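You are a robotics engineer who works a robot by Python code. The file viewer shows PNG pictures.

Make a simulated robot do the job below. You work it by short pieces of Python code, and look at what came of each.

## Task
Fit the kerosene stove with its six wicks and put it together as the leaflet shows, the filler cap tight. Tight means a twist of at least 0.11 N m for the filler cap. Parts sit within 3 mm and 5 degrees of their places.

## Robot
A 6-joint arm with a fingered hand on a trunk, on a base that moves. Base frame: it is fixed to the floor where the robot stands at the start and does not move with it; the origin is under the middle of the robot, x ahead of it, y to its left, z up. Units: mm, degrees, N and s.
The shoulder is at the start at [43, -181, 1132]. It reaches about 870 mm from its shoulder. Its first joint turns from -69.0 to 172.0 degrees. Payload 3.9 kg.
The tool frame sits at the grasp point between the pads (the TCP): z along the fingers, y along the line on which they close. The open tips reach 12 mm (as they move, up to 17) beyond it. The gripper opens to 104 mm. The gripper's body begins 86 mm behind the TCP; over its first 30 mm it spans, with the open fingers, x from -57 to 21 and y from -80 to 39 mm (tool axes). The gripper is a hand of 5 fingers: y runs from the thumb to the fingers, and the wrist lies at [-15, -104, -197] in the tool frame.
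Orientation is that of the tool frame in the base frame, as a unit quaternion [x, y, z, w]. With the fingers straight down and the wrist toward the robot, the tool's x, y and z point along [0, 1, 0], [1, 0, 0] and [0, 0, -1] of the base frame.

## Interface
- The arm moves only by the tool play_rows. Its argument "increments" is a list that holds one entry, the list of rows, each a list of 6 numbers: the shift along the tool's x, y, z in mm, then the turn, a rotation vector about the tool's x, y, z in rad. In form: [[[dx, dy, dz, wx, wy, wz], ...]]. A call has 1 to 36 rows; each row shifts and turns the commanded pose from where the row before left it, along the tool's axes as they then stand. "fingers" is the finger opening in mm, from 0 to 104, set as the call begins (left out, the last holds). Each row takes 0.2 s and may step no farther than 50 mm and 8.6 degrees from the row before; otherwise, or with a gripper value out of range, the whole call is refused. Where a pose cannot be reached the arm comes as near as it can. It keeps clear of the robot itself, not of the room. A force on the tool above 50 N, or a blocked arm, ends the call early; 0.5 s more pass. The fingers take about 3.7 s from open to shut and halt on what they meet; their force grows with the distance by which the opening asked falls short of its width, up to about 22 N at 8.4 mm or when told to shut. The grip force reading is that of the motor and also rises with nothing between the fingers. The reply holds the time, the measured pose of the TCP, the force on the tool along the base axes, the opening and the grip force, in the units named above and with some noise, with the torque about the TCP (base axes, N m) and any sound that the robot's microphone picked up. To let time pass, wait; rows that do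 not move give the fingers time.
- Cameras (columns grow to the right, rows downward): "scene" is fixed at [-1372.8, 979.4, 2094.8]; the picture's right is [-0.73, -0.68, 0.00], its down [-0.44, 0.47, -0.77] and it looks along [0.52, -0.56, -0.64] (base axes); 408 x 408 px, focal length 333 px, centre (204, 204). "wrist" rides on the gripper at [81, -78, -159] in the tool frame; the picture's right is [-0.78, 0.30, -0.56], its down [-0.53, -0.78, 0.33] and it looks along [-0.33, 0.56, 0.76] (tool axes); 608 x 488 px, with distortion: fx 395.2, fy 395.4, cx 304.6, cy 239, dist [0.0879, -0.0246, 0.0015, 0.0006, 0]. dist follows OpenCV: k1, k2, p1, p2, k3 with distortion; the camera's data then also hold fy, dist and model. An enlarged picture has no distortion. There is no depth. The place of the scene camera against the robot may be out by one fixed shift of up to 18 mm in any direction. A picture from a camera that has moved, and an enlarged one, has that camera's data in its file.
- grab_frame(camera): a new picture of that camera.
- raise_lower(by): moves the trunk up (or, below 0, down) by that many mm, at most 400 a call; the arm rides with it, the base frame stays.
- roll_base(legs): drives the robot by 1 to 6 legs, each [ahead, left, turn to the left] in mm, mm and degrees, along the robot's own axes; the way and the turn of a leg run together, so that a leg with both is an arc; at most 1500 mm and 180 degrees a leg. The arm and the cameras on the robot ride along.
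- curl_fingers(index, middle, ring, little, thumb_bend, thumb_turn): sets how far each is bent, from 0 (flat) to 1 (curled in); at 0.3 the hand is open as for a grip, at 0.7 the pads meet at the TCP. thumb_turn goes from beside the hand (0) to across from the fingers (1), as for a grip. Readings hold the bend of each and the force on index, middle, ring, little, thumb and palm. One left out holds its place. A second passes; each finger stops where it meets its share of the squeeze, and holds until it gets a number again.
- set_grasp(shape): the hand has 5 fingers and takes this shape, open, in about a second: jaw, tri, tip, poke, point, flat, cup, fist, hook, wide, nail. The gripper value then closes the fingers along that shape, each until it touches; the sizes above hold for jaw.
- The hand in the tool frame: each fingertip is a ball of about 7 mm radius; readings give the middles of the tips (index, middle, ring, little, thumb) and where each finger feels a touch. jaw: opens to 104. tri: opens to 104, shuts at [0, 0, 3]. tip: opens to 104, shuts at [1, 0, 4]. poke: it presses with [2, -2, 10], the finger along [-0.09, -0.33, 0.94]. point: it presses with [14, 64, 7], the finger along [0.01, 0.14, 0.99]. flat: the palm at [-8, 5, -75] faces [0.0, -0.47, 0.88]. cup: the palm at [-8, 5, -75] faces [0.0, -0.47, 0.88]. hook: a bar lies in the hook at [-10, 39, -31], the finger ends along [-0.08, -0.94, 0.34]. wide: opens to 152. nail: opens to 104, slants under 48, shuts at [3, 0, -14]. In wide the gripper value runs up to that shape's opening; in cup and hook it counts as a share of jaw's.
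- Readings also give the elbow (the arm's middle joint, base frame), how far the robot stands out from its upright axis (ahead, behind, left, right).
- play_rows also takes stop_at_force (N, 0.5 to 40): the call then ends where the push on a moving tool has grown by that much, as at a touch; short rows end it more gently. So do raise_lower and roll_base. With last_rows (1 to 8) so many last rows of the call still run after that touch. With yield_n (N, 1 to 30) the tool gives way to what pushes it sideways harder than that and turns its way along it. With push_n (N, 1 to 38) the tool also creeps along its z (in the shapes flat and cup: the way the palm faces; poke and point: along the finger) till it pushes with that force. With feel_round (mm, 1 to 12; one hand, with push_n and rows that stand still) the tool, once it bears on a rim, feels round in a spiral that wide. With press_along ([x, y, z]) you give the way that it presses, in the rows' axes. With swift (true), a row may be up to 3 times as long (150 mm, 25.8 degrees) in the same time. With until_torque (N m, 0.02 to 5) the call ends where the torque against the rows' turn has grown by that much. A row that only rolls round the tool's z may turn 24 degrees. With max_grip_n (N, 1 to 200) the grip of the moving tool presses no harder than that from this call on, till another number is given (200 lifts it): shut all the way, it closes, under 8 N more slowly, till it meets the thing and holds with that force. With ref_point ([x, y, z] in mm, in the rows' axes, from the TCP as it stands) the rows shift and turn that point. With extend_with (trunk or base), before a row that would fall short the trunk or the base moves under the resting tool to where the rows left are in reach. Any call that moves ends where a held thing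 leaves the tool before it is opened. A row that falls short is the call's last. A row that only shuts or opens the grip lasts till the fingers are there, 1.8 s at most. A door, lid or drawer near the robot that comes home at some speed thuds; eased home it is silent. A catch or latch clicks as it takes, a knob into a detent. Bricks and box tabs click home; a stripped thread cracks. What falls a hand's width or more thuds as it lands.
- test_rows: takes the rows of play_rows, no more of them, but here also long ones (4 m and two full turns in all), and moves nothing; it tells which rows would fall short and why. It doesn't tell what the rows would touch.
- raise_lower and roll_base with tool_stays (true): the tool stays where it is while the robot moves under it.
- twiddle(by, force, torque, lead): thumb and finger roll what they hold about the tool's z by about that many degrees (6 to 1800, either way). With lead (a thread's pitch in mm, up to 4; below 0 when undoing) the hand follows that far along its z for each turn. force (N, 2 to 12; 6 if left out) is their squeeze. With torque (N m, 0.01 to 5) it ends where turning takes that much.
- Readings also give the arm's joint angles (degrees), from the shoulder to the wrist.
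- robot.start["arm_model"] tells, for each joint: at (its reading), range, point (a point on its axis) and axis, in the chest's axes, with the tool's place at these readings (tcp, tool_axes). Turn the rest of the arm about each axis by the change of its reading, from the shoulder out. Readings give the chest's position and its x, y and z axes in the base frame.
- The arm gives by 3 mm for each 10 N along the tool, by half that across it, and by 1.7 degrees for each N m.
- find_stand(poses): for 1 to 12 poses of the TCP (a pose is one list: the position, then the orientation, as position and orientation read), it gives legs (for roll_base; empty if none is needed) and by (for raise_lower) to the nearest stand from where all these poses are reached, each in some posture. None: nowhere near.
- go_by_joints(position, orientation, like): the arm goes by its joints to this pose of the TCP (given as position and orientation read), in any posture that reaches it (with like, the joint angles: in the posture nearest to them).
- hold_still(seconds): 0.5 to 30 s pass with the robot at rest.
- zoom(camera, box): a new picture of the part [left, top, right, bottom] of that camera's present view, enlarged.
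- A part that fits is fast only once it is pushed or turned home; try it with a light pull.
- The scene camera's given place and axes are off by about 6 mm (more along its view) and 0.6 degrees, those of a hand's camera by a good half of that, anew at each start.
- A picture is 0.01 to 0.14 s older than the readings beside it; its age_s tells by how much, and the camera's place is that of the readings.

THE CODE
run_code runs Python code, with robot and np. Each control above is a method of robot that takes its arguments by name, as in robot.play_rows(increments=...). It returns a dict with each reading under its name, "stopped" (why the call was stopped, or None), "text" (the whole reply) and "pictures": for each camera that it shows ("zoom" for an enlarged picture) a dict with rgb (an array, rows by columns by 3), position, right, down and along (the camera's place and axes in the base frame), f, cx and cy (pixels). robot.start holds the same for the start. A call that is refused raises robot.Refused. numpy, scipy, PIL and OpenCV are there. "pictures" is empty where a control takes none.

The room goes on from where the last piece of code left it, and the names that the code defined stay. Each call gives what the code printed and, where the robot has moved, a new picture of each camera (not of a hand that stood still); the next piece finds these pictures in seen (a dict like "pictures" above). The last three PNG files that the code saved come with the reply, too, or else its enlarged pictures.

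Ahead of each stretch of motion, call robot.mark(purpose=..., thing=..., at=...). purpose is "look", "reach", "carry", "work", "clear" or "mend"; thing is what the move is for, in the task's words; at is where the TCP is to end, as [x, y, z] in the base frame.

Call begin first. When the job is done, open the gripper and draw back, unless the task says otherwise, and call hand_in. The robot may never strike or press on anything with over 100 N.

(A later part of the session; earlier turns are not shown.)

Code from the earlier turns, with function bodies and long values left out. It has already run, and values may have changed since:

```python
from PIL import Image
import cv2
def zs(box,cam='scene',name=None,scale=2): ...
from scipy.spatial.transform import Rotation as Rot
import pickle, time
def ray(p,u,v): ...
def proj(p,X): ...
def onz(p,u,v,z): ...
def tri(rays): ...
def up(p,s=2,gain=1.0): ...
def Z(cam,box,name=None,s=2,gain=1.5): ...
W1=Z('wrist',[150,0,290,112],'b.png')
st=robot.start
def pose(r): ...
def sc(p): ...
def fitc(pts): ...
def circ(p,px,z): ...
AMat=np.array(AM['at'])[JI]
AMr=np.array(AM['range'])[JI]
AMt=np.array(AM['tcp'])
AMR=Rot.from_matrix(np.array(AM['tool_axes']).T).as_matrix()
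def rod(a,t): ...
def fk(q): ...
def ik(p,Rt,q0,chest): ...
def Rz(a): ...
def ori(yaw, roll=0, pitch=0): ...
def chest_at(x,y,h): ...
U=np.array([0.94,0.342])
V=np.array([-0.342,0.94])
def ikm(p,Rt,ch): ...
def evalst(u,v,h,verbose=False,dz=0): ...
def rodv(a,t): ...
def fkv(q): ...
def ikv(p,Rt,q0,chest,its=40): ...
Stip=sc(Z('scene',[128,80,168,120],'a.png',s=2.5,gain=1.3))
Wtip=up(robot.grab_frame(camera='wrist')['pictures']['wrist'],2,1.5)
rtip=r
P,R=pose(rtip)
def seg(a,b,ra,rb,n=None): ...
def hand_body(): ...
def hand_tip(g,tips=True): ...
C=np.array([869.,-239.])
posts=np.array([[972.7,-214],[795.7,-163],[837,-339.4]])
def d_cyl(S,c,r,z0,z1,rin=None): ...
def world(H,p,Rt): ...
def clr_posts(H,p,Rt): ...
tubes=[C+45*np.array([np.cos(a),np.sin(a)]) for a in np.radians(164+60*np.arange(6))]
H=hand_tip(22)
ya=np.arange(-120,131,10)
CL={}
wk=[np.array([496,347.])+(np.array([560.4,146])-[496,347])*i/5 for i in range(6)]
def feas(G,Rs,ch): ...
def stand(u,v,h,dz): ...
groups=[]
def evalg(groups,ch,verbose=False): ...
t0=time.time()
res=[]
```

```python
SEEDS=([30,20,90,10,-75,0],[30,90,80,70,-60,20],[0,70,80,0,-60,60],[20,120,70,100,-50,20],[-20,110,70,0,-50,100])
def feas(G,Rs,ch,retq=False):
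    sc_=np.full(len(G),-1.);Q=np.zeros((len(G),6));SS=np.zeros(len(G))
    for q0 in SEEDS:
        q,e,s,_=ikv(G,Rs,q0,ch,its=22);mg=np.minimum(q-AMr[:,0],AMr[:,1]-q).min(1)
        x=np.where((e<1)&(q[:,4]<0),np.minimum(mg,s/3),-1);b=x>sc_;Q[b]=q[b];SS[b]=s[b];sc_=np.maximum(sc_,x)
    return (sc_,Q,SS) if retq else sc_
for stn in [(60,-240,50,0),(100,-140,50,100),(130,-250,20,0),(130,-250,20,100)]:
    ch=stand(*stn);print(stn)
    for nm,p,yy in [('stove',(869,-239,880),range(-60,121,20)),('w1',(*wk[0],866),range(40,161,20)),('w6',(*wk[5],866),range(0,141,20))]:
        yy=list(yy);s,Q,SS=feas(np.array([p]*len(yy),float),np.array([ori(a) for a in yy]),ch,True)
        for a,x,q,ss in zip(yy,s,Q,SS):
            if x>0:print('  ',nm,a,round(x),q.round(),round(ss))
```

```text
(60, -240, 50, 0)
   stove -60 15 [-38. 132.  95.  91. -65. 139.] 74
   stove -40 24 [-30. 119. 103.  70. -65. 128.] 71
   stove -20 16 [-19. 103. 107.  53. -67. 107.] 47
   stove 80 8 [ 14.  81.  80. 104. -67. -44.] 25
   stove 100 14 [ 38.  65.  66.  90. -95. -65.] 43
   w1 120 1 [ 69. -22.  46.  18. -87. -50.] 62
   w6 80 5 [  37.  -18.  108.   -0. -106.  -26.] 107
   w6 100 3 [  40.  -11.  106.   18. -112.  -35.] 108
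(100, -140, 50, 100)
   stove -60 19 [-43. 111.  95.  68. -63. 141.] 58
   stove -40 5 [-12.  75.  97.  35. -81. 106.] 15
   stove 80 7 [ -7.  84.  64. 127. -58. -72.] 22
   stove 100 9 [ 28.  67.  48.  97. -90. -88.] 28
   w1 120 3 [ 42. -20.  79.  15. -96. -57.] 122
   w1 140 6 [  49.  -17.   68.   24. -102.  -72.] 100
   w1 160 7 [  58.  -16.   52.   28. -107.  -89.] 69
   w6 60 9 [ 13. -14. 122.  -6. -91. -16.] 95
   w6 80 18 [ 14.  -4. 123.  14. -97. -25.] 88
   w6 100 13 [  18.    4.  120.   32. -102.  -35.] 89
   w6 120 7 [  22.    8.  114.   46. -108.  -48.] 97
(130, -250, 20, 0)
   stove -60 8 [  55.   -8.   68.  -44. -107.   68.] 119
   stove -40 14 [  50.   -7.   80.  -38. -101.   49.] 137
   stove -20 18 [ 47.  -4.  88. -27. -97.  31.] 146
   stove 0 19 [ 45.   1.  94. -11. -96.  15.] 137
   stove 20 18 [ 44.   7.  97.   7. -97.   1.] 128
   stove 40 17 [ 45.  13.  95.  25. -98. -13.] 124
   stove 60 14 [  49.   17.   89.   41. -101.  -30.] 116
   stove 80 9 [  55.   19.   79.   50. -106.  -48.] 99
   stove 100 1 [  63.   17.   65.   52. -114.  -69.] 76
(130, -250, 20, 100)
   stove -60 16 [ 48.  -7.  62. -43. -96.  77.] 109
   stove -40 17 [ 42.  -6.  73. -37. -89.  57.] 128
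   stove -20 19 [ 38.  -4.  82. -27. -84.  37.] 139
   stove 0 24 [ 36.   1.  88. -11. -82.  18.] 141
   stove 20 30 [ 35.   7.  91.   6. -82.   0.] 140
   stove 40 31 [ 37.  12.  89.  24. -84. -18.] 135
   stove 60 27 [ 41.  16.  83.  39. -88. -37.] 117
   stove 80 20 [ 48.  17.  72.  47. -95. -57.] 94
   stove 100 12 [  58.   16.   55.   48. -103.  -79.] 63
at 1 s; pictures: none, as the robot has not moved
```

```python
KP=[('cap',(831,166,795),ori(30,27)),('capup',(800,150,1000),ori(30,15)),('neck',(766,-265,845),ori(75)),('neckr',(766,-265,845),ori(85,27)),('neckup',(740,-230,1000),ori(70,27)),
('w1',(496,347,865),ori(85,8)),('w1up',(496,347,990),ori(85,8)),('w6',(560,146,865),ori(70,8)),('w6up',(560,146,990),ori(70,8)),
('tD',(912,-251,875),ori(30,8)),('tDup',(912,-251,1000),ori(30,8)),('tC',(880,-283,875),ori(-30,8)),('tB',(837,-270,875),ori(10,8)),('tF',(858,-195,875),ori(60,8)),('tFup',(858,-195,1000),ori(60,8)),
('inner',(677,110,855),ori(60)),('lid',(717,322,800),ori(60)),('outer',(687,-35,860),ori(0)),('drum',(839,53,880),ori(30)),('drumup',(869,-239,1100),ori(20)),('ringp',(893,-150,1030),ori(-15)),('ringp',(933,-303,1030),ori(45))]
hs=np.arange(0,101,10)
for u,v,dz in [(130,-200,80),(130,-200,150),(100,-200,150),(130,-260,150)]:
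    print((u,v,dz),'      ',hs)
    M=np.array([feas(np.array([k[1] for k in KP],float),np.array([k[2] for k in KP]),stand(u,v,h,dz)) for h in hs]).T
    for k,m in zip(KP,M):print('%22s'%k[0],m.astype(int))
```

```text
(130, -200, 80)        [  0  10  20  30  40  50  60  70  80  90 100]
                   cap [-1 -1 -1 -1  9 18 28 36 31 19 -1]
                 capup [-1 -1 -1 -1  5 17 10 18 -1 -1 -1]
                  neck [12 14 25 18 -1 -1 -1 -1 -1 -1 -1]
                 neckr [20 29 28  4 -1 -1 -1 -1 -1 -1 -1]
                neckup [ 2  3 13 -1 -1 -1 -1 -1 -1 -1 -1]
                    w1 [-1 -1 -1 -1 -1 -1 -1  2 15 24 19]
                  w1up [-1 -1 -1 -1 -1 -1 -1  0  6 12  7]
                    w6 [-1 -1 -1 -1 -1 -1  1  9  2 -1 -1]
                  w6up [-1 -1 -1 -1 -1 -1 -1 -1 -1 -1 -1]
                    tD [12 24 37 36 20 -1 -1 -1 -1 -1 -1]
                  tDup [12 24 20 21  1 -1 -1 -1 -1 -1 -1]
                    tC [ 6 16 26 19 21 -1 -1 -1 -1 -1 -1]
                    tB [ 7 19 28 29 -1 -1 -1 -1 -1 -1 -1]
                    tF [10 22 27 34 16 -1 -1 -1 -1 -1 -1]
                  tFup [10 13 11 19 -1 -1 -1 -1 -1 -1 -1]
                 inner [-1 -1 -1 -1  7 22 21 10 -1 -1 -1]
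                   lid [-1 -1 -1 -1  2 11 22 34 41 28 -1]
                 outer [-1 -1 -1 -1  7 16 10 -1 -1 -1 -1]
                  drum [-1 -1  2 12 25 29 26 -1 -1 -1 -1]
                drumup [10  8  3 15 -1 -1 -1 -1 -1 -1 -1]
                 ringp [-1  5 17 10  9 12 -1 -1 -1 -1 -1]
                 ringp [ 1 21 18 22 -1 -1 -1 -1 -1 -1 -1]
(130, -200, 150)        [  0  10  20  30  40  50  60  70  80  90 100]
                   cap [-1 -1 -1 -1 -1 17 26 32 35 30 17]
                 capup [-1 -1 -1 -1  6 18 19 17 -1 -1 -1]
                  neck [21 23 31 27  3 -1 -1 -1 -1 -1 -1]
                 neckr [20 34 35 26 -1 -1 -1 -1 -1 -1 -1]
                neckup [ 3 15 13 -1 -1 -1 -1 -1 -1 -1 -1]
                    w1 [-1 -1 -1 -1 -1 -1 -1  4 16 31 28]
                  w1up [-1 -1 -1 -1 -1 -1 -1  1 15 14 13]
                    w6 [-1 -1 -1 -1 -1 -1  5 18 12  9 -1]
                  w6up [-1 -1 -1 -1 -1 -1 -1  5 -1 -1 -1]
                    tD [13 24 36 38 29 -1 -1 -1 -1 -1 -1]
                  tDup [12 24 29 31 12 -1 -1 -1 -1 -1 -1]
                    tC [ 7 16 27 30 25 15 -1 -1 -1 -1 -1]
                    tB [ 8 19 33 38 20 -1 -1 -1 -1 -1 -1]
                    tF [11 22 35 39 27 -1 -1 -1 -1 -1 -1]
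                  tFup [10 21 20 27  6 -1 -1 -1 -1 -1 -1]
                 inner [-1 -1 -1 -1  9 22 30 24 -1 -1 -1]
                   lid [-1 -1 -1 -1 -1 12 22 33 40 36 22]
                 outer [-1 -1 -1 -1  9 23 21 13 -1 -1 -1]
                  drum [-1 -1  3 13 25 39 35 11 -1 -1 -1]
                drumup [10 14 11 18 -1 -1 -1 -1 -1 -1 -1]
                 ringp [-1  6 17 18 12 15 -1 -1 -1 -1 -1]
                 ringp [-1 21 26 24  3 -1 -1 -1 -1 -1 -1]
(100, -200, 150)        [  0  10  20  30  40  50  60  70  80  90 100]
                   cap [-1 -1 -1 -1 -1 -1 19 27 31 29 19]
                 capup [-1 -1 -1 -1  9 20 22 17  9 -1 -1]
                  neck [20 25 30 30 15 -1 -1 -1 -1 -1 -1]
                 neckr [19 32 38 30  3 -1 -1 -1 -1 -1 -1]
                neckup [ 3 17 20 11 -1 -1 -1 -1 -1 -1 -1]
                    w1 [-1 -1 -1 -1 -1 -1 -1  9 21 36 29]
                  w1up [-1 -1 -1 -1 -1 -1 -1  6 18 17 10]
                    w6 [-1 -1 -1 -1 -1 -1 11 21 15  0 -1]
                  w6up [-1 -1 -1 -1 -1 -1  7  8 -1 -1 -1]
                    tD [-1 20 30 35 31 12 -1 -1 -1 -1 -1]
                  tDup [12 23 33 32 21 -1 -1 -1 -1 -1 -1]
                    tC [-1 17 27 33 28 21 -1 -1 -1 -1 -1]
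                    tB [ 8 19 32 41 27 -1 -1 -1 -1 -1 -1]
                    tF [11 22 34 37 30  5 -1 -1 -1 -1 -1]
                  tFup [10 21 23 27 18 -1 -1 -1 -1 -1 -1]
                 inner [-1 -1 -1  1 12 25 35 26 -1 -1 -1]
                   lid [-1 -1 -1 -1 -1 -1 20 30 35 32 22]
                 outer [-1 -1 -1  1 12 26 24 12 -1 -1 -1]
                  drum [-1 -1  5 15 26 40 37 18 -1 -1 -1]
                drumup [10 19 15 15  3 -1 -1 -1 -1 -1 -1]
                 ringp [-1  7 17 22 16 23 -1 -1 -1 -1 -1]
                 ringp [-1  4 20 23 15 -1 -1 -1 -1 -1 -1]
(130, -260, 150)        [  0  10  20  30  40  50  60  70  80  90 100]
                   cap [-1 -1 -1 -1 -1 -1 17 26 32 32 25]
                 capup [-1 -1 -1 -1  1 12 22 15 25 -1 -1]
                  neck [14 21 28 32 14 -1 -1 -1 -1 -1 -1]
                 neckr [10 23 34 28 11 -1 -1 -1 -1 -1 -1]
                neckup [-1  3 14 10 -1 -1 -1 -1 -1 -1 -1]
                    w1 [-1 -1 -1 -1 -1 -1 -1  2 13 26 39]
                  w1up [-1 -1 -1 -1 -1 -1 -1 -1 11 18 21]
                    w6 [-1 -1 -1 -1 -1 -1 -1 10 20 14  2]
                  w6up [-1 -1 -1 -1 -1 -1 -1  6  7 -1 -1]
                    tD [ 7 17 29 43 34 12 -1 -1 -1 -1 -1]
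                  tDup [ 5 16 27 26 21 -1 -1 -1 -1 -1 -1]
                    tC [ 1 10 20 27 21 20 -1 -1 -1 -1 -1]
                    tB [ 1 11 23 36 29 -1 -1 -1 -1 -1 -1]
                    tF [ 4 15 27 39 33  9 -1 -1 -1 -1 -1]
                  tFup [ 2 14 18 21 19 -1 -1 -1 -1 -1 -1]
                 inner [-1 -1 -1 -1  1 12 26 29 20 -1 -1]
                   lid [-1 -1 -1 -1 -1 -1 13 27 35 37 30]
                 outer [-1 -1 -1 -1 -1 11 24 19  9 -1 -1]
                  drum [-1 -1 -1  7 17 30 39 27 -1 -1 -1]
                drumup [ 1 13  8 11  7 -1 -1 -1 -1 -1 -1]
                 ringp [-1 -1  9 18 11 24 -1 -1 -1 -1 -1]
                 ringp [17 26 23 28  8 -1 -1 -1 -1 -1 -1]
at 1 s; pictures: none, as the robot has not moved
```

```python
q=AMat.copy()
for dz in range(0,151,30):
    ch=chest_at(2.9,2,0);q,e,s,_=ik(st['position'],pose(st)[1],q,(ch[0]+[0,0,dz],ch[1]));print(dz,q.round(),round(e,1),round(s))
LOG=[]
def brief(r):
    global last
    last=r;LOG.append({k:v for k,v in r.items() if k!='pictures'})
    P,R=pose(r)
    print('t',r['t'],'P',P,'yaw %.1f'%np.degrees(np.arctan2(R[1,1],R[0,1])),'z',R[:,2],'F',r['force'],'T',r['torque'],'gap',r['finger_gap'],'gf',r['grasp_force'],'ff',r['finger forces'],'stop',r['stopped'])
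    known=('t:','position','orientation','force:','torque:','finger_gap','grasp_force','shape','bend','finger forces','fingertips','joint angles','elbow','trunk travel','robot x','stands out','chest')
    for l in r['text'].split('\n'):
        if l and not l.startswith(known):print('   ',l)
    return r
def arc(xy0,h0,xy1,h1):
    th=np.radians(h1-h0);d=Rz(-h0)[:2,:2]@(np.array(xy1,float)-xy0)
    Vm=np.eye(2) if abs(th)<1e-6 else np.array([[np.sin(th),-(1-np.cos(th))],[1-np.cos(th),np.sin(th)]])/th
    return np.r_[np.linalg.solve(Vm,d),h1-h0]
BASE=np.array([170.,-161.])
robot.mark(purpose='reach',thing='filler cap',at=[831,166,795])
r=brief(robot.raise_lower(by=150,tool_stays=True));print(r['text'])
leg=arc([2.9,2],0.2,BASE,66)*0.2;print(leg)
r=brief(robot.roll_base(legs=[leg.tolist()]));print(r['text'])
```

```text
0 [ 15. 111. 123.  90. -55.  38.] 0.1 37
30 [ 16. 101. 124.  82. -61.  39.] 0.2 24
60 [ 21.  84. 125.  72. -74.  37.] 0.6 0
90 [ 13.  87. 126.  69. -68.  39.] 5.1 5
120 [  6.  88. 126.  65. -62.  41.] 10.3 10
150 [  1.  86. 126.  61. -58.  42.] 9.0 9
t 3.5 P [ 465.3 -395.8 1068.3] yaw 0.0 z [ 0.  0. -1.] F [0.8, 0.2, -0.2] T [0.01, 0.0, -0.01] gap 104.1 gf 0.1 ff [0.0, 0.0, 0.0, 0.1, 0.0, 0.1] stop None
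t: 3.5
position: [465.3, -395.8, 1068.3]
orientation: [0.707, 0.707, 0.001, -0.001]
force: [0.8, 0.2, -0.2]
torque: [0.01, 0.0, -0.01]
finger_gap: 104.1
grasp_force: 0.1
shape: tip
bend: [0.3, 0.93, 0.95, 0.96, 0.3, 0.97]
finger forces: [0.0, 0.0, 0.0, 0.1, 0.0, 0.1]
fingertips: [[-0.3, 57.9, 2.6], [-9.0, -2.8, -46.6], [-24.8, -6.7, -55.3], [-35.8, -8.1, -61.7], [-0.4, -60.2, 2.2]]
joint angles: [-19.2, 106.7, 0.0, 121.4, 59.8, -37.2, 55.8]
elbow: [74.3, -499.5, 1364.1]
trunk travel left (down, up): [-391.0, 66.0]
robot x, y, heading: [2.9, 2.0, 0.2]
stands out: [532.0, 284.0, 284.0, 579.0]
chest position: [-25.0, -5.8, 1286.6]
chest axes: [[0.9999, 0.0001, -0.0136], [0.0, 1.0, 0.0038], [0.0136, -0.0038, 0.9999]]
[ 10.78 -48.16  13.16]
t 5.4 P [ 556.6 -329.1 1068.5] yaw 12.7 z [ 0.  0. -1.] F [-0.4, 0.5, 0.7] T [-0.02, 0.02, -0.02] gap 104.1 gf 0.0 ff [0.0, 0.0, 0.0, 0.1, 0.0, 0.0] stop None
t: 5.4
position: [556.6, -329.1, 1068.5]
orientation: [0.625, 0.781, 0.001, 0.0]
force: [-0.4, 0.5, 0.7]
torque: [-0.02, 0.02, -0.02]
finger_gap: 104.1
grasp_force: 0.0
shape: tip
bend: [0.3, 0.93, 0.95, 0.96, 0.3, 0.97]
finger forces: [0.0, 0.0, 0.0, 0.1, 0.0, 0.0]
fingertips: [[-0.3, 57.9, 2.6], [-9.0, -2.8, -46.6], [-24.8, -8.5, -55.1], [-35.8, -8.1, -61.7], [-0.4, -60.2, 2.2]]
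joint angles: [-18.9, 106.7, 0.0, 121.5, 60.0, -37.4, 55.7]
elbow: [196.0, -516.3, 1368.6]
trunk travel left (down, up): [-389.0, 68.0]
robot x, y, heading: [14.5, -49.4, 13.1]
stands out: [532.0, 295.0, 284.0, 579.0]
chest position: [-7.2, -55.5, 1286.1]
chest axes: [[0.9753, 0.2202, -0.0139], [-0.2202, 0.9754, 0.0038], [0.0144, -0.0006, 0.9999]]
at 5 s; pictures: scene, wrist
```

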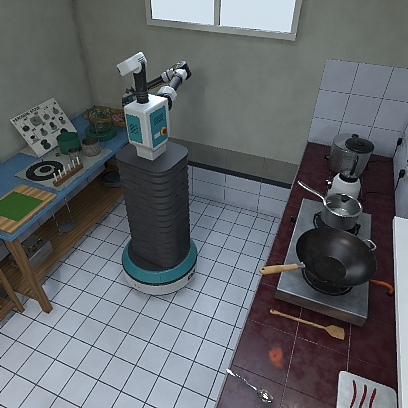

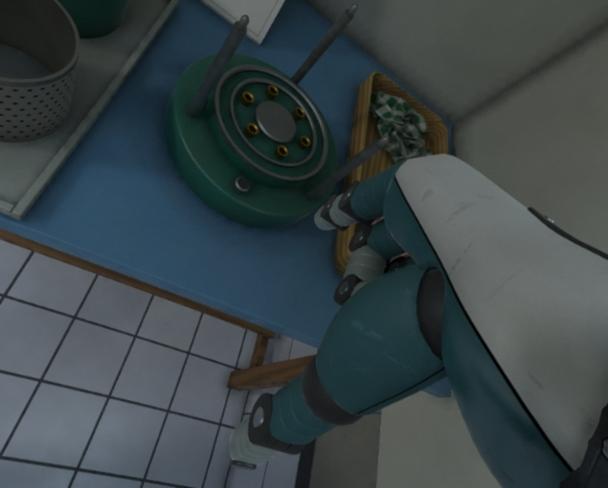

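```python
def cur(cam='wrist'): return robot.grab_frame(camera=cam)['pictures'][cam]
def zat(X,w,name=None,cam='wrist',s=2,gain=1.6):
    p=cur(cam)
    if cam=='scene': p=sc(p)
    Hh,Ww=p['rgb'].shape[:2];u,v=proj(p,X)[0];h=w*Hh/Ww
    u=np.clip(u,w/2,Ww-w/2);v=np.clip(v,h/2,Hh-h/2)
    q=Z(cam,[u-w/2,v-h/2,u+w/2,v+h/2],name,s=s if cam=='wrist' else 2.5,gain=gain if cam=='wrist' else 1.3)
    return sc(q) if cam=='scene' else q
for i in range(3):
    p=cur();print(p['position'],p['right'].tolist(),p['along'].tolist())
V1a=zat([850,-243,858],150,'a.png');V1b=zat([860,-240,910],290,'b.png')
V1c=Z('wrist',[0,0,200,160],'c.png')
V1f=cur()
print(V1a['position'],V1a['f'])
```

```text
[ 461.9 -266.6 1226.8] [0.4622, -0.6922, 0.5542] [0.6151, -0.2, -0.7627]
[ 461.9 -266.6 1226.8] [0.4622, -0.6922, 0.5542] [0.6151, -0.2, -0.7627]
[ 461.9 -266.6 1226.8] [0.4622, -0.6922, 0.5542] [0.6151, -0.2, -0.7627]
[ 461.9 -266.6 1226.8] 3220.8
at 5 s; pictures: a.png, b.png, c.png
```

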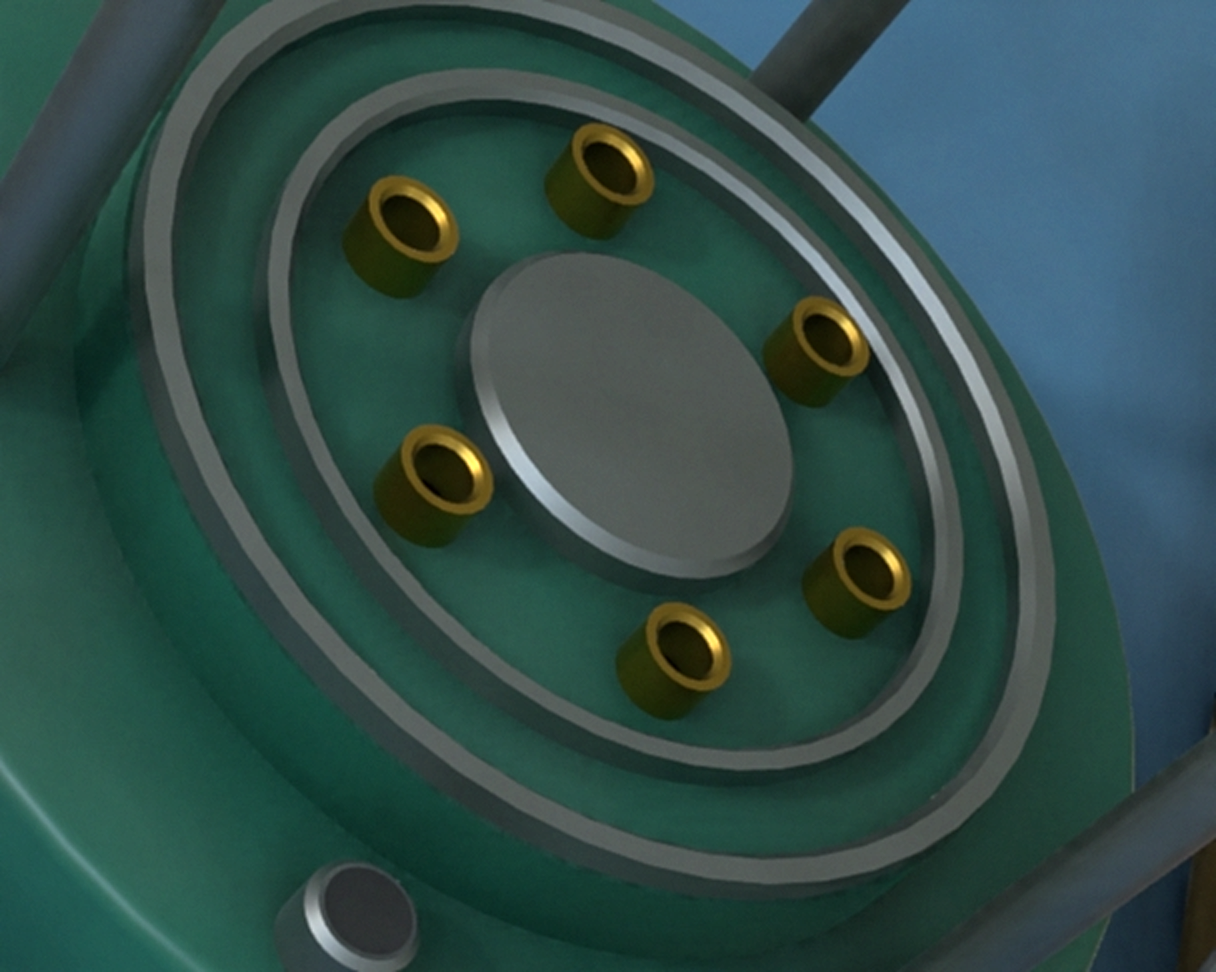

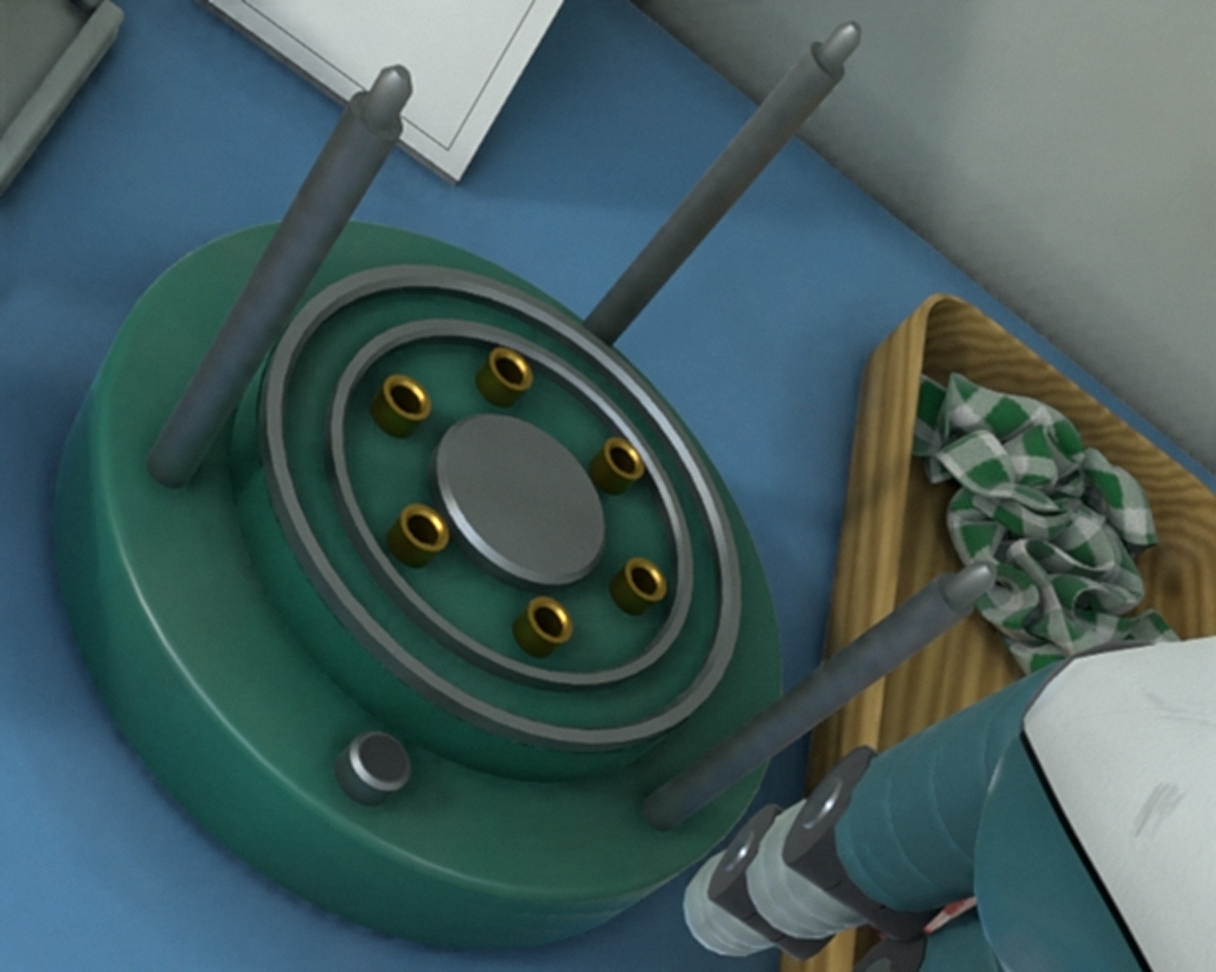

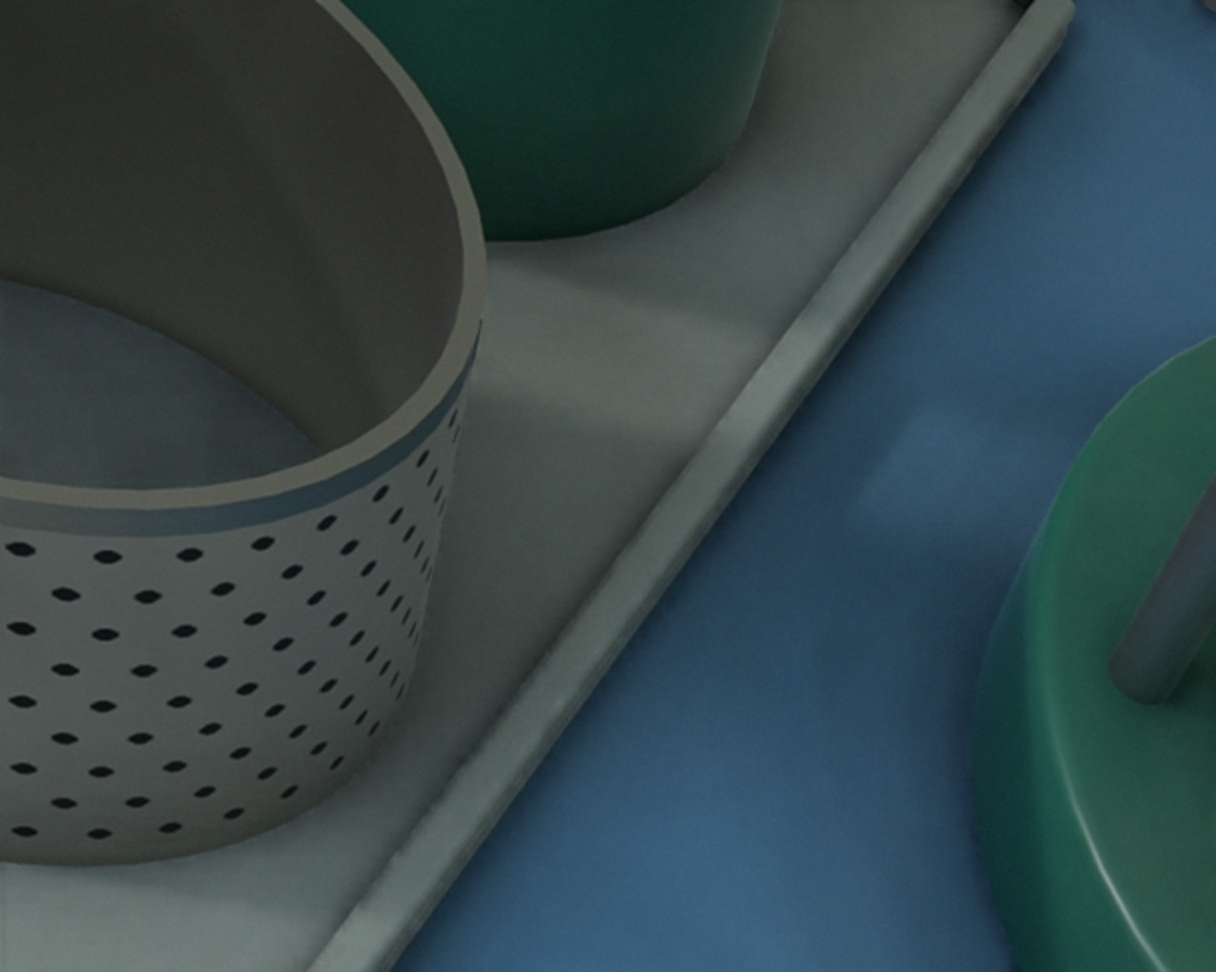

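```python
def base_to(xy,h,mode='arc',**kw):
    x,y,h0=last['robot x, y, heading']
    leg=arc([x,y],h0,xy,h) if mode=='arc' else np.r_[Rz(-h0)[:2,:2]@(np.array(xy)-[x,y]),h-h0]
    r=brief(robot.roll_base(legs=[[float(a) for a in leg]],**kw));print('leg',leg,'base',r['robot x, y, heading']);return r
r=base_to([120,-112],45,mode='straight')
V2f=cur()
V2a=zat([839,53,870],230,'a.png');V2b=zat([687,-35,860],230,'b.png');V2c=zat([740,130,830],230,'c.png')
```

```text
t 7.9 P [ 742.1  -27.7 1068.2] yaw 45.1 z [-0.  0. -1.] F [-0.2, 0.0, 0.0] T [0.0, 0.02, -0.01] gap 104.1 gf 0.0 ff [0.0, 0.1, 0.1, 0.1, 0.0, 0.0] stop None
leg [ 88.57 -84.88  31.9 ] base [135.2, -76.3, 45.0]
at 8 s; pictures: scene, wrist, a.png, b.png, c.png
```

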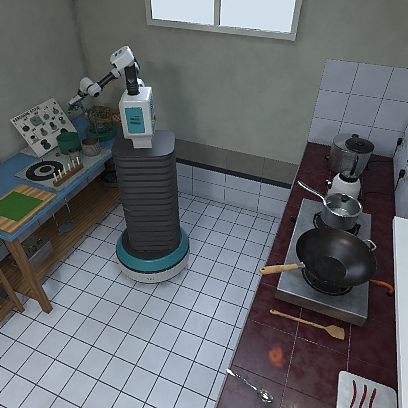

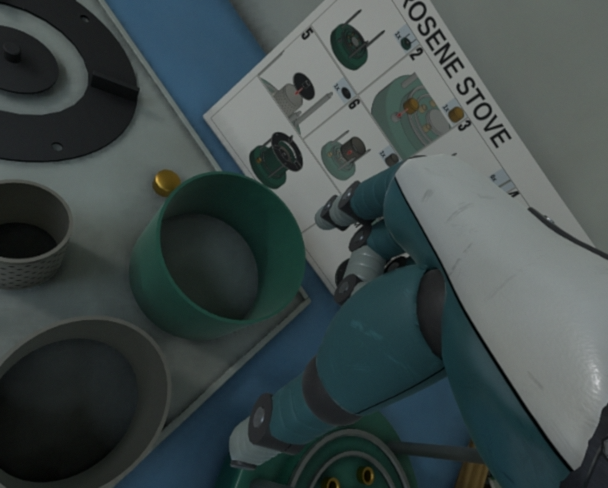

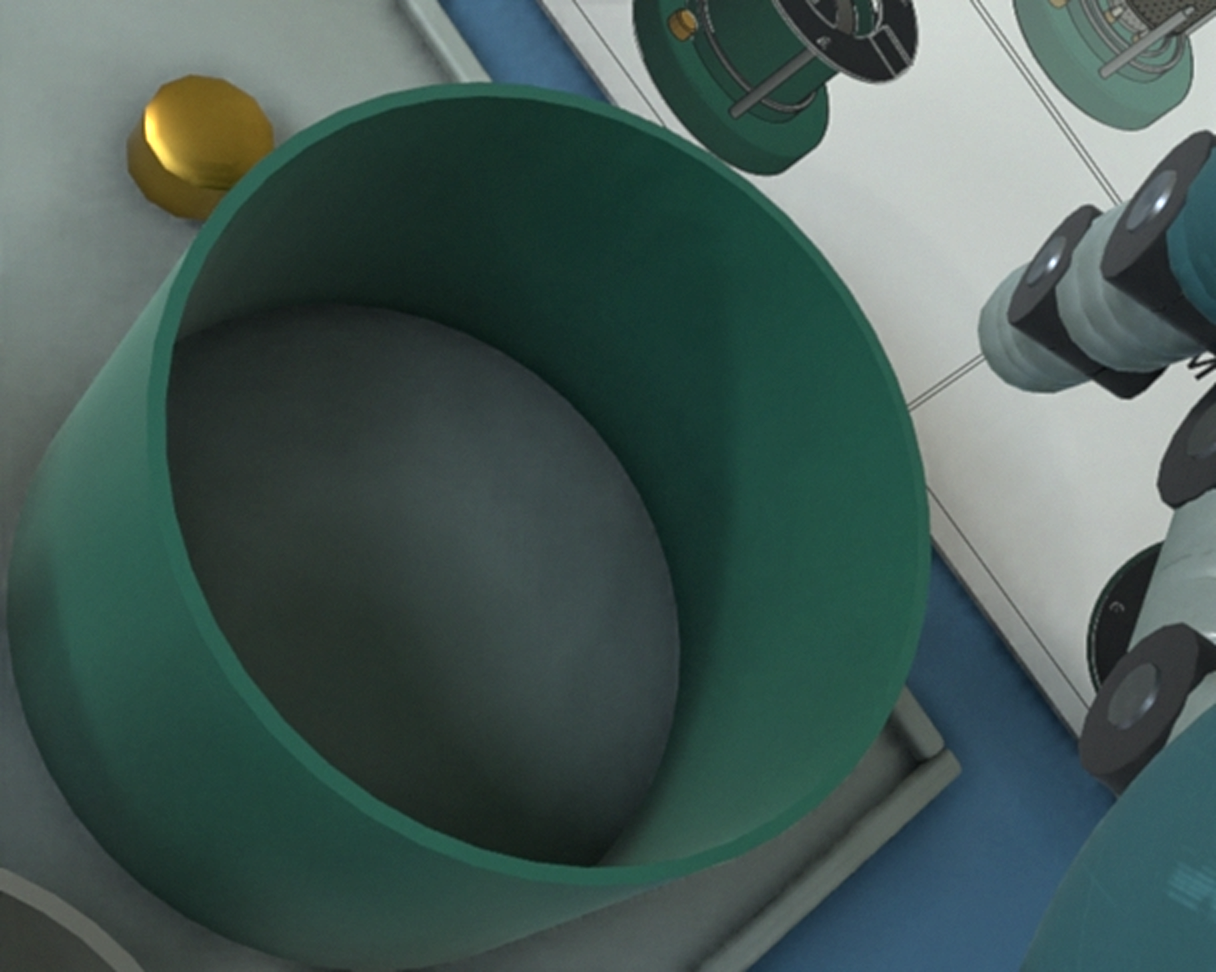

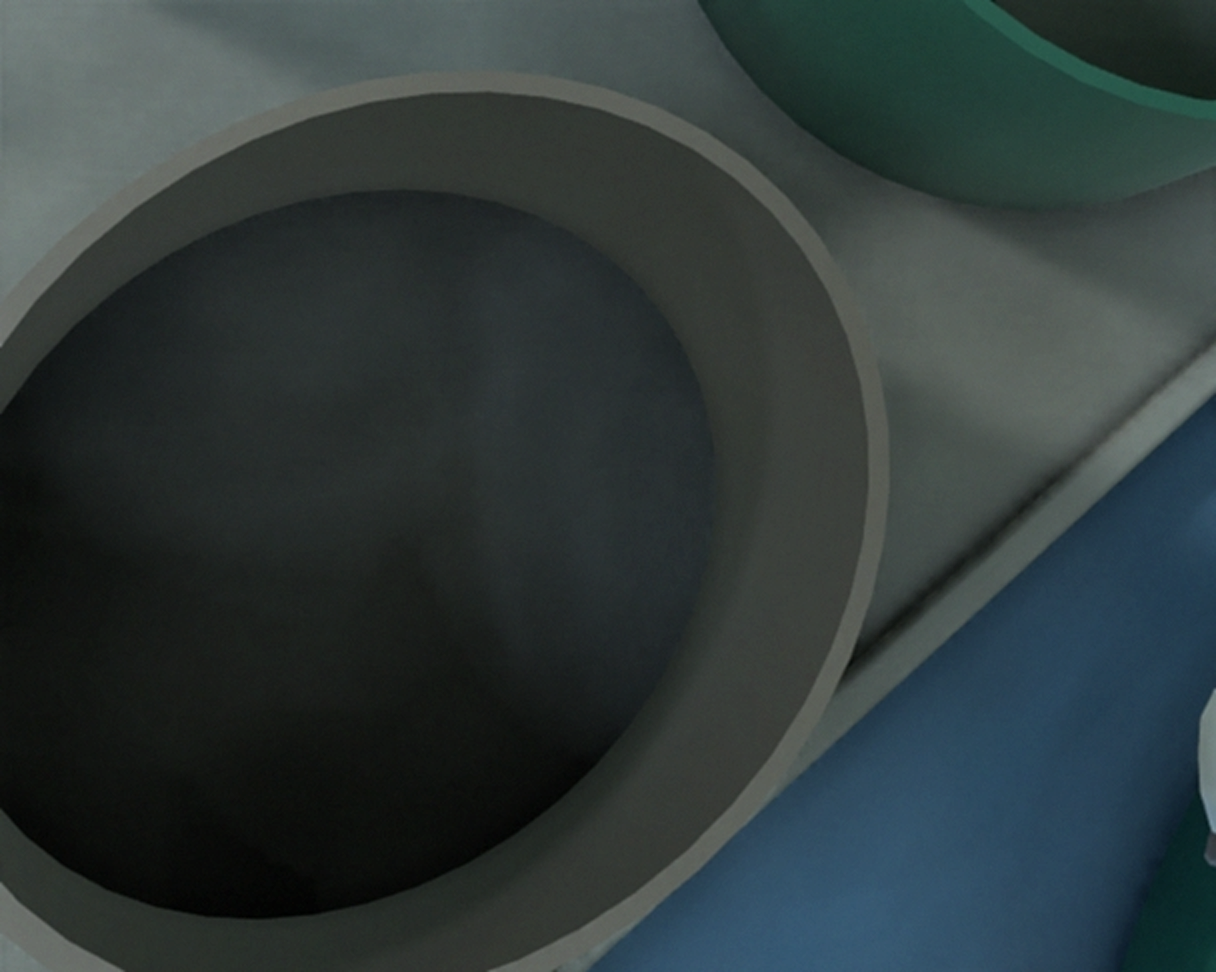

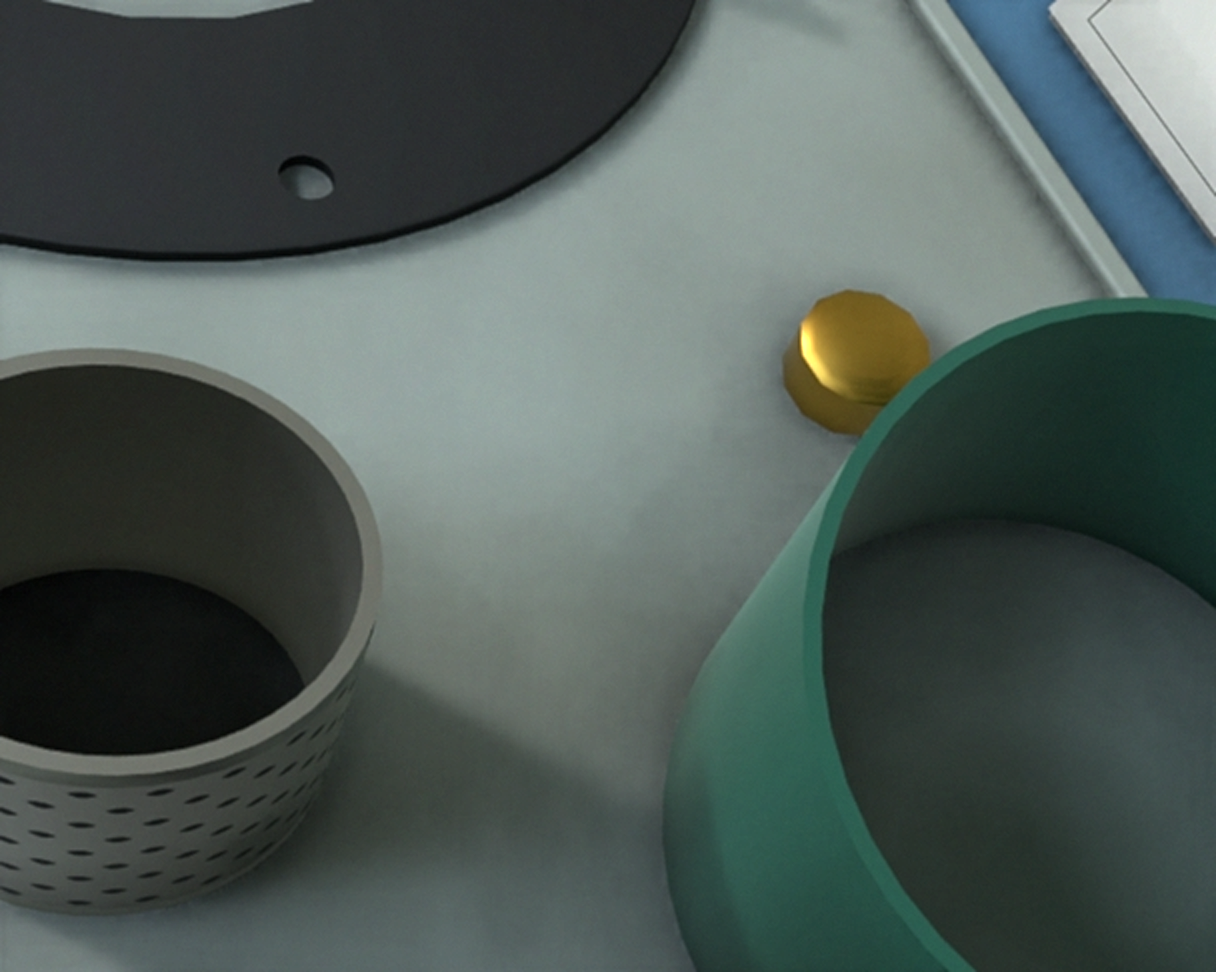

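```python
V2t=Z('wrist',[290,392,410,488],'a.png')
V2r=Z('wrist',[0,0,210,168],'b.png',gain=2.2)
V2l=Z('wrist',[220,60,390,196],None);Image.fromarray(V2l['rgb']).rotate(55,Image.BICUBIC).save('c.png')
V2cap=zat([831,166,795],102)
```

```text
at 8 s; pictures: a.png, b.png, c.png
```

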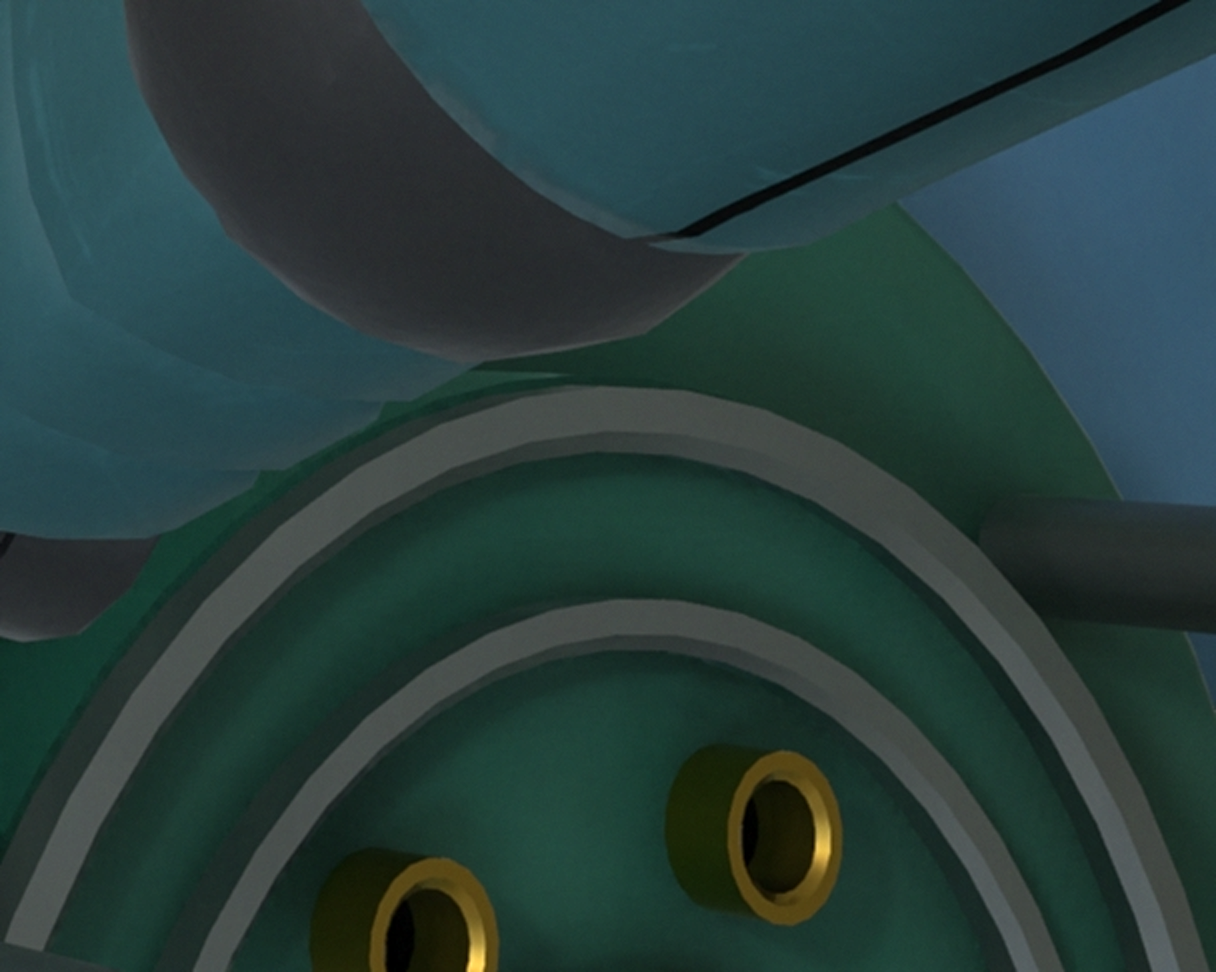

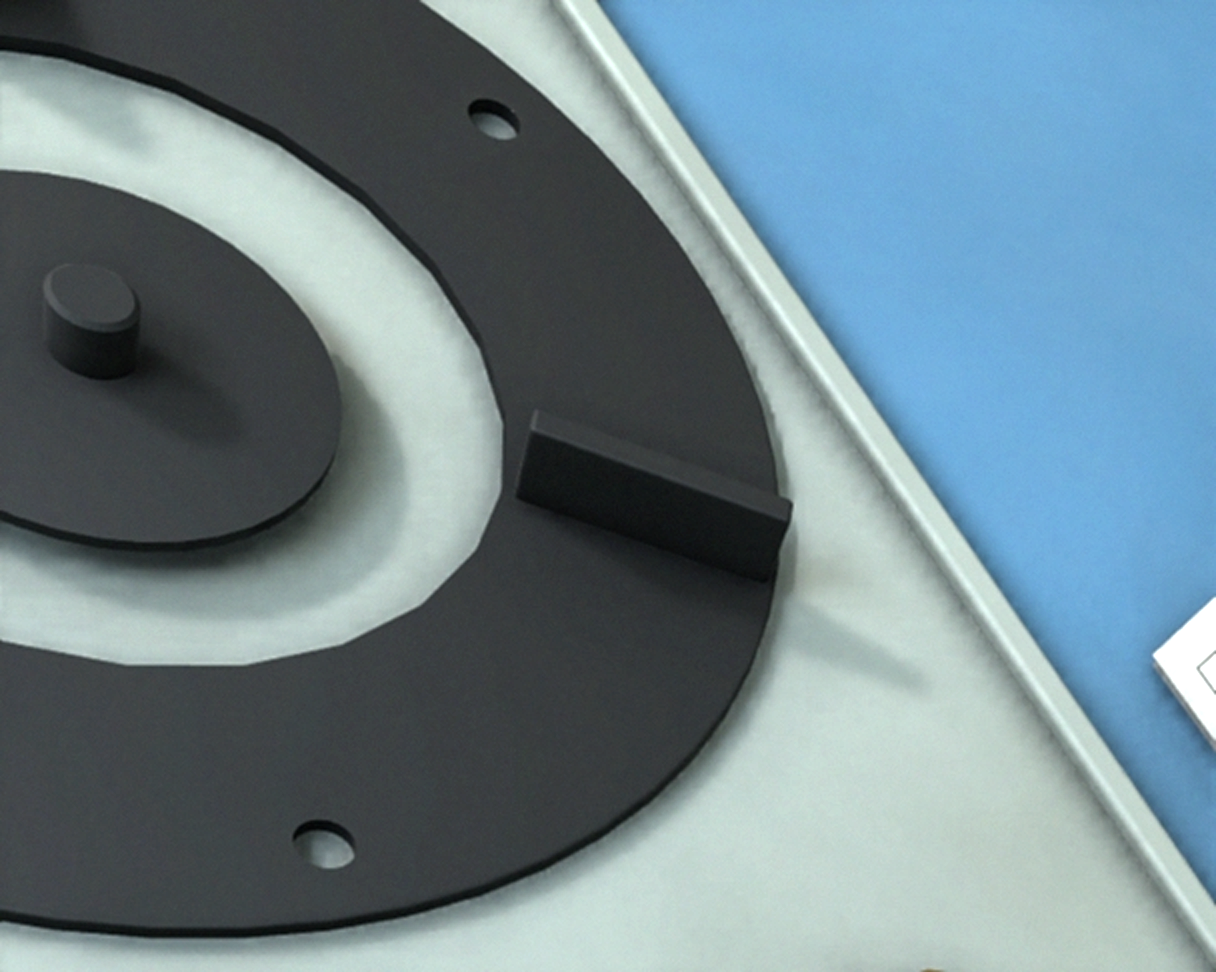

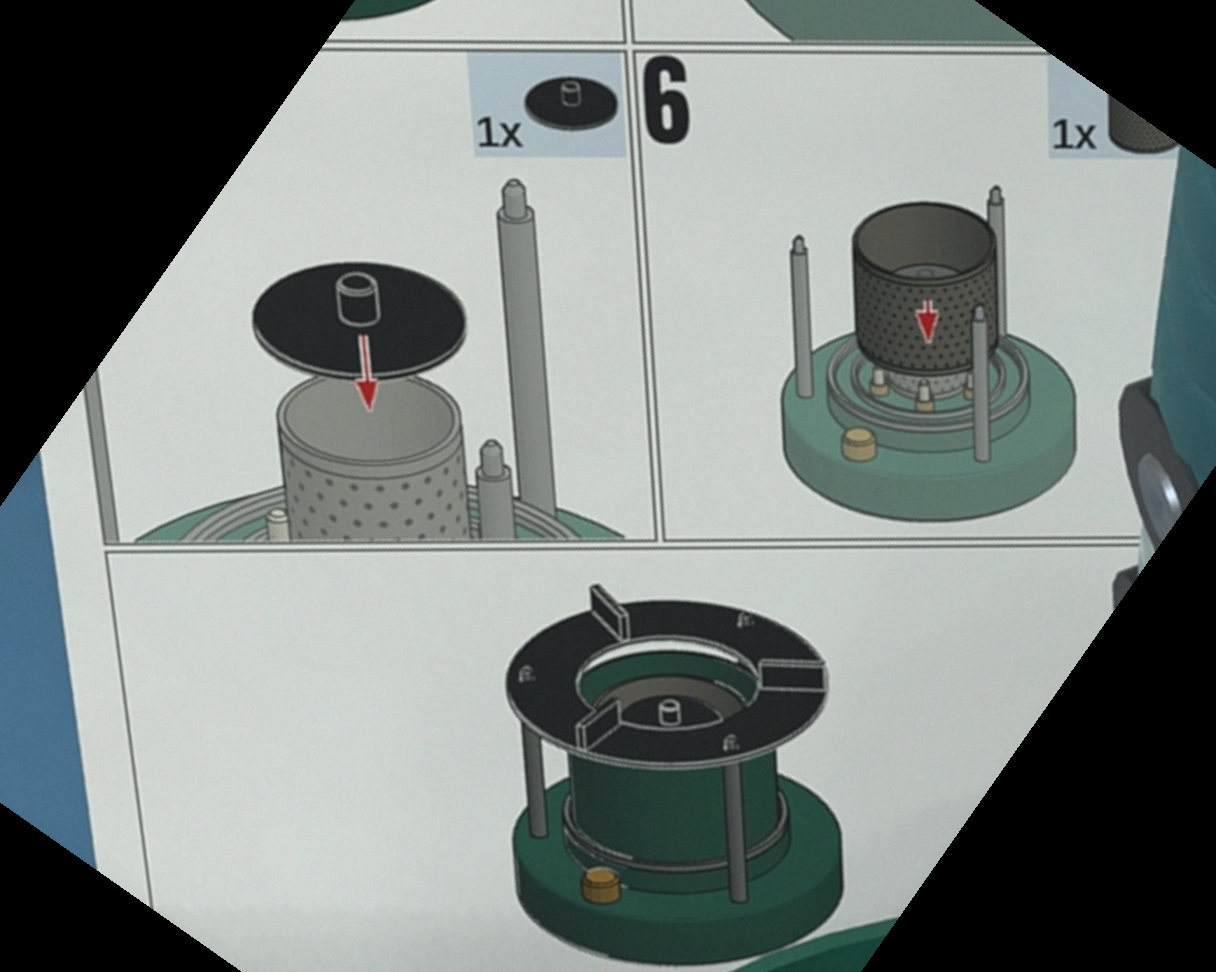

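```python
from scipy.ndimage import map_coordinates, gaussian_filter1d
CALW=np.zeros(6);CALS=np.zeros(6)
def isscene(p): return p['position'][0]<-1000
def cal(p,w=None,s=None,dv=None):
    c=(CALS if s is None else s) if isscene(p) else (CALW if w is None else w)
    q=dict(p);M=np.stack([p['right'],p['down'],p['along']],1)
    q['position']=p['position']+M@c[:3];M=M@Rot.from_rotvec(np.radians(c[3:])).as_matrix()
    if dv is not None:
        q['position']=q['position']+dv[:3];M=Rot.from_rotvec(np.radians(dv[3:])).as_matrix()@M
    q['right'],q['down'],q['along']=M.T;return q
def onzv(p,px,z):
    px=np.atleast_2d(px);d=np.outer((px[:,0]-p['cx'])/p['f'],p['right'])+np.outer((px[:,1]-p['cy'])/p['f'],p['down'])+p['along']
    return p['position']+d*((z-p['position'][2])/d[:,2])[:,None]
def chan(p,w): return p['rgb'].astype(np.float32)@np.array(w,np.float32)
def edges(p,c,r,z,sign,srch=2.0,w=(1/3,1/3,1/3),a0=0,a1=360,n=60,ming=2.0,sig=1.5):
    # p: a calibrated picture; sign +1: brighter outward
    im=chan(p,w);out=[];Hh,Ww=im.shape
    for a in np.radians(np.linspace(a0,a1,n,endpoint=False)):
        e=np.array([np.cos(a),np.sin(a)]);ends=proj(p,[[*(c+e*(r-srch)),z],[*(c+e*(r+srch)),z]])
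        if (ends<3).any() or (ends[:,0]>Ww-3).any() or (ends[:,1]>Hh-3).any():continue
        m=max(9,int(np.linalg.norm(ends[1]-ends[0])*2));px=ends[0]+np.linspace(0,1,m)[:,None]*(ends[1]-ends[0])
        v=map_coordinates(im,[px[:,1]-.5,px[:,0]-.5],order=1);g=gaussian_filter1d(v,2*sig,order=1,mode='nearest')*2
        g=np.abs(g) if sign==0 else g*sign;k=g.argmax()
        if 0<k<m-1 and g[k]>ming: out.append(px[k])
    return np.array(out)
def rfit(pts,r=None,tol=0.3,c0=None):
    pts=np.array(pts)[:,:2];best=None;rg=np.random.default_rng(0)
    for i in range(300):
        c,rr,_=fitc(pts[rg.choice(len(pts),3,replace=False)])
        if r is not None and abs(rr-r[0])>r[1]:continue
        m=np.abs(np.linalg.norm(pts-c,axis=1)-rr)<tol
        if best is None or m.sum()>best.sum():best=m
    for i in range(2):
        c,rr,_=fitc(pts[best]);best=np.abs(np.linalg.norm(pts-c,axis=1)-rr)<tol
    return c,rr,best
def findc(p,c,r,z,sign,srch=3,tol=0.3,dr=1.5,**kw):
    c=np.array(c[:2],float);r0=r
    for s_ in (srch,min(srch,1.2)):
        px=edges(p,c,r,z,sign,s_,**kw);c,r,m=rfit(onzv(p,px,z),(r0,dr),tol)
    return c,r,px[m]
def draw(p,name,circles=(),pts=(),px=(),crop=None):
    im=np.ascontiguousarray(p['rgb'].copy());a=np.linspace(0,2*np.pi,120)
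    for c,r,z in circles:
        q=proj(p,np.c_[c[0]+r*np.cos(a),c[1]+r*np.sin(a),np.full(120,z)]);cv2.polylines(im,[((q-.5)*16).astype(np.int32)],False,(255,0,0),1,cv2.LINE_AA,4)
    for X in pts:
        q=proj(p,X)[0];cv2.drawMarker(im,(int(q[0]),int(q[1])),(255,0,255),cv2.MARKER_CROSS,14,1)
    for q in px: cv2.circle(im,(int(q[0]),int(q[1])),2,(0,255,255),-1)
    if name:Image.fromarray(im).save(name)
    return im
OBS=[]
def addc(view,p,key,uv,r,z,sign,**kw):
    q=cal(p);c=onz(q,*uv,z)[:2] if len(uv)==2 else np.array(uv[:2]);c,rr,px=findc(q,c,r,z,sign,**kw)
    OBS.append((view,p,'c',key,px));print(view,key,c,round(rr,2),len(px));return px
BR=(1,0,0)
for i,uv in enumerate([(337,190),(637,368),(821,280),(731,38)]):addc('v0',W1,'t%d'%i,uv,7.6,861,-1,w=BR,srch=1.3)
pp=[]
for i,uv in enumerate([(447,470),(688,647),(872,570),(830,337),(612,165),(413,220)]):pp+=list(addc('v1',V1a,'t%d'%i,uv,7.6,861,-1,w=BR,srch=1.3))
draw(V1a,'a.png',px=pp);pp=[]
for i,uv in [(4,(785,838)),(5,(434,945))]:pp+=list(addc('v2',V2t,'t%d'%i,uv,7.6,861,-1,w=BR,srch=1.3))
draw(V2t,'b.png',px=pp);
Image.fromarray(V2cap['rgb']).save('c.png')
```

```text
v0 t0 [ 824.16 -226.71] 7.82 60
v0 t1 [ 835.54 -271.18] 7.82 60
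v0 t2 [ 879.84 -283.65] 7.83 60
v0 t3 [ 912.69 -251.63] 7.78 34
v1 t0 [ 823.25 -225.94] 7.83 60
v1 t1 [ 834.69 -270.44] 7.83 60
v1 t2 [ 878.99 -282.89] 7.84 60
v1 t3 [ 911.78 -250.77] 7.82 49
v1 t4 [ 900.33 -206.26] 7.82 60
v1 t5 [ 856.09 -193.84] 7.83 60
v2 t4 [ 899.97 -207.37] 7.79 60
v2 t5 [ 855.76 -194.9 ] 7.79 33
at 8 s; pictures: a.png, b.png, c.png
```

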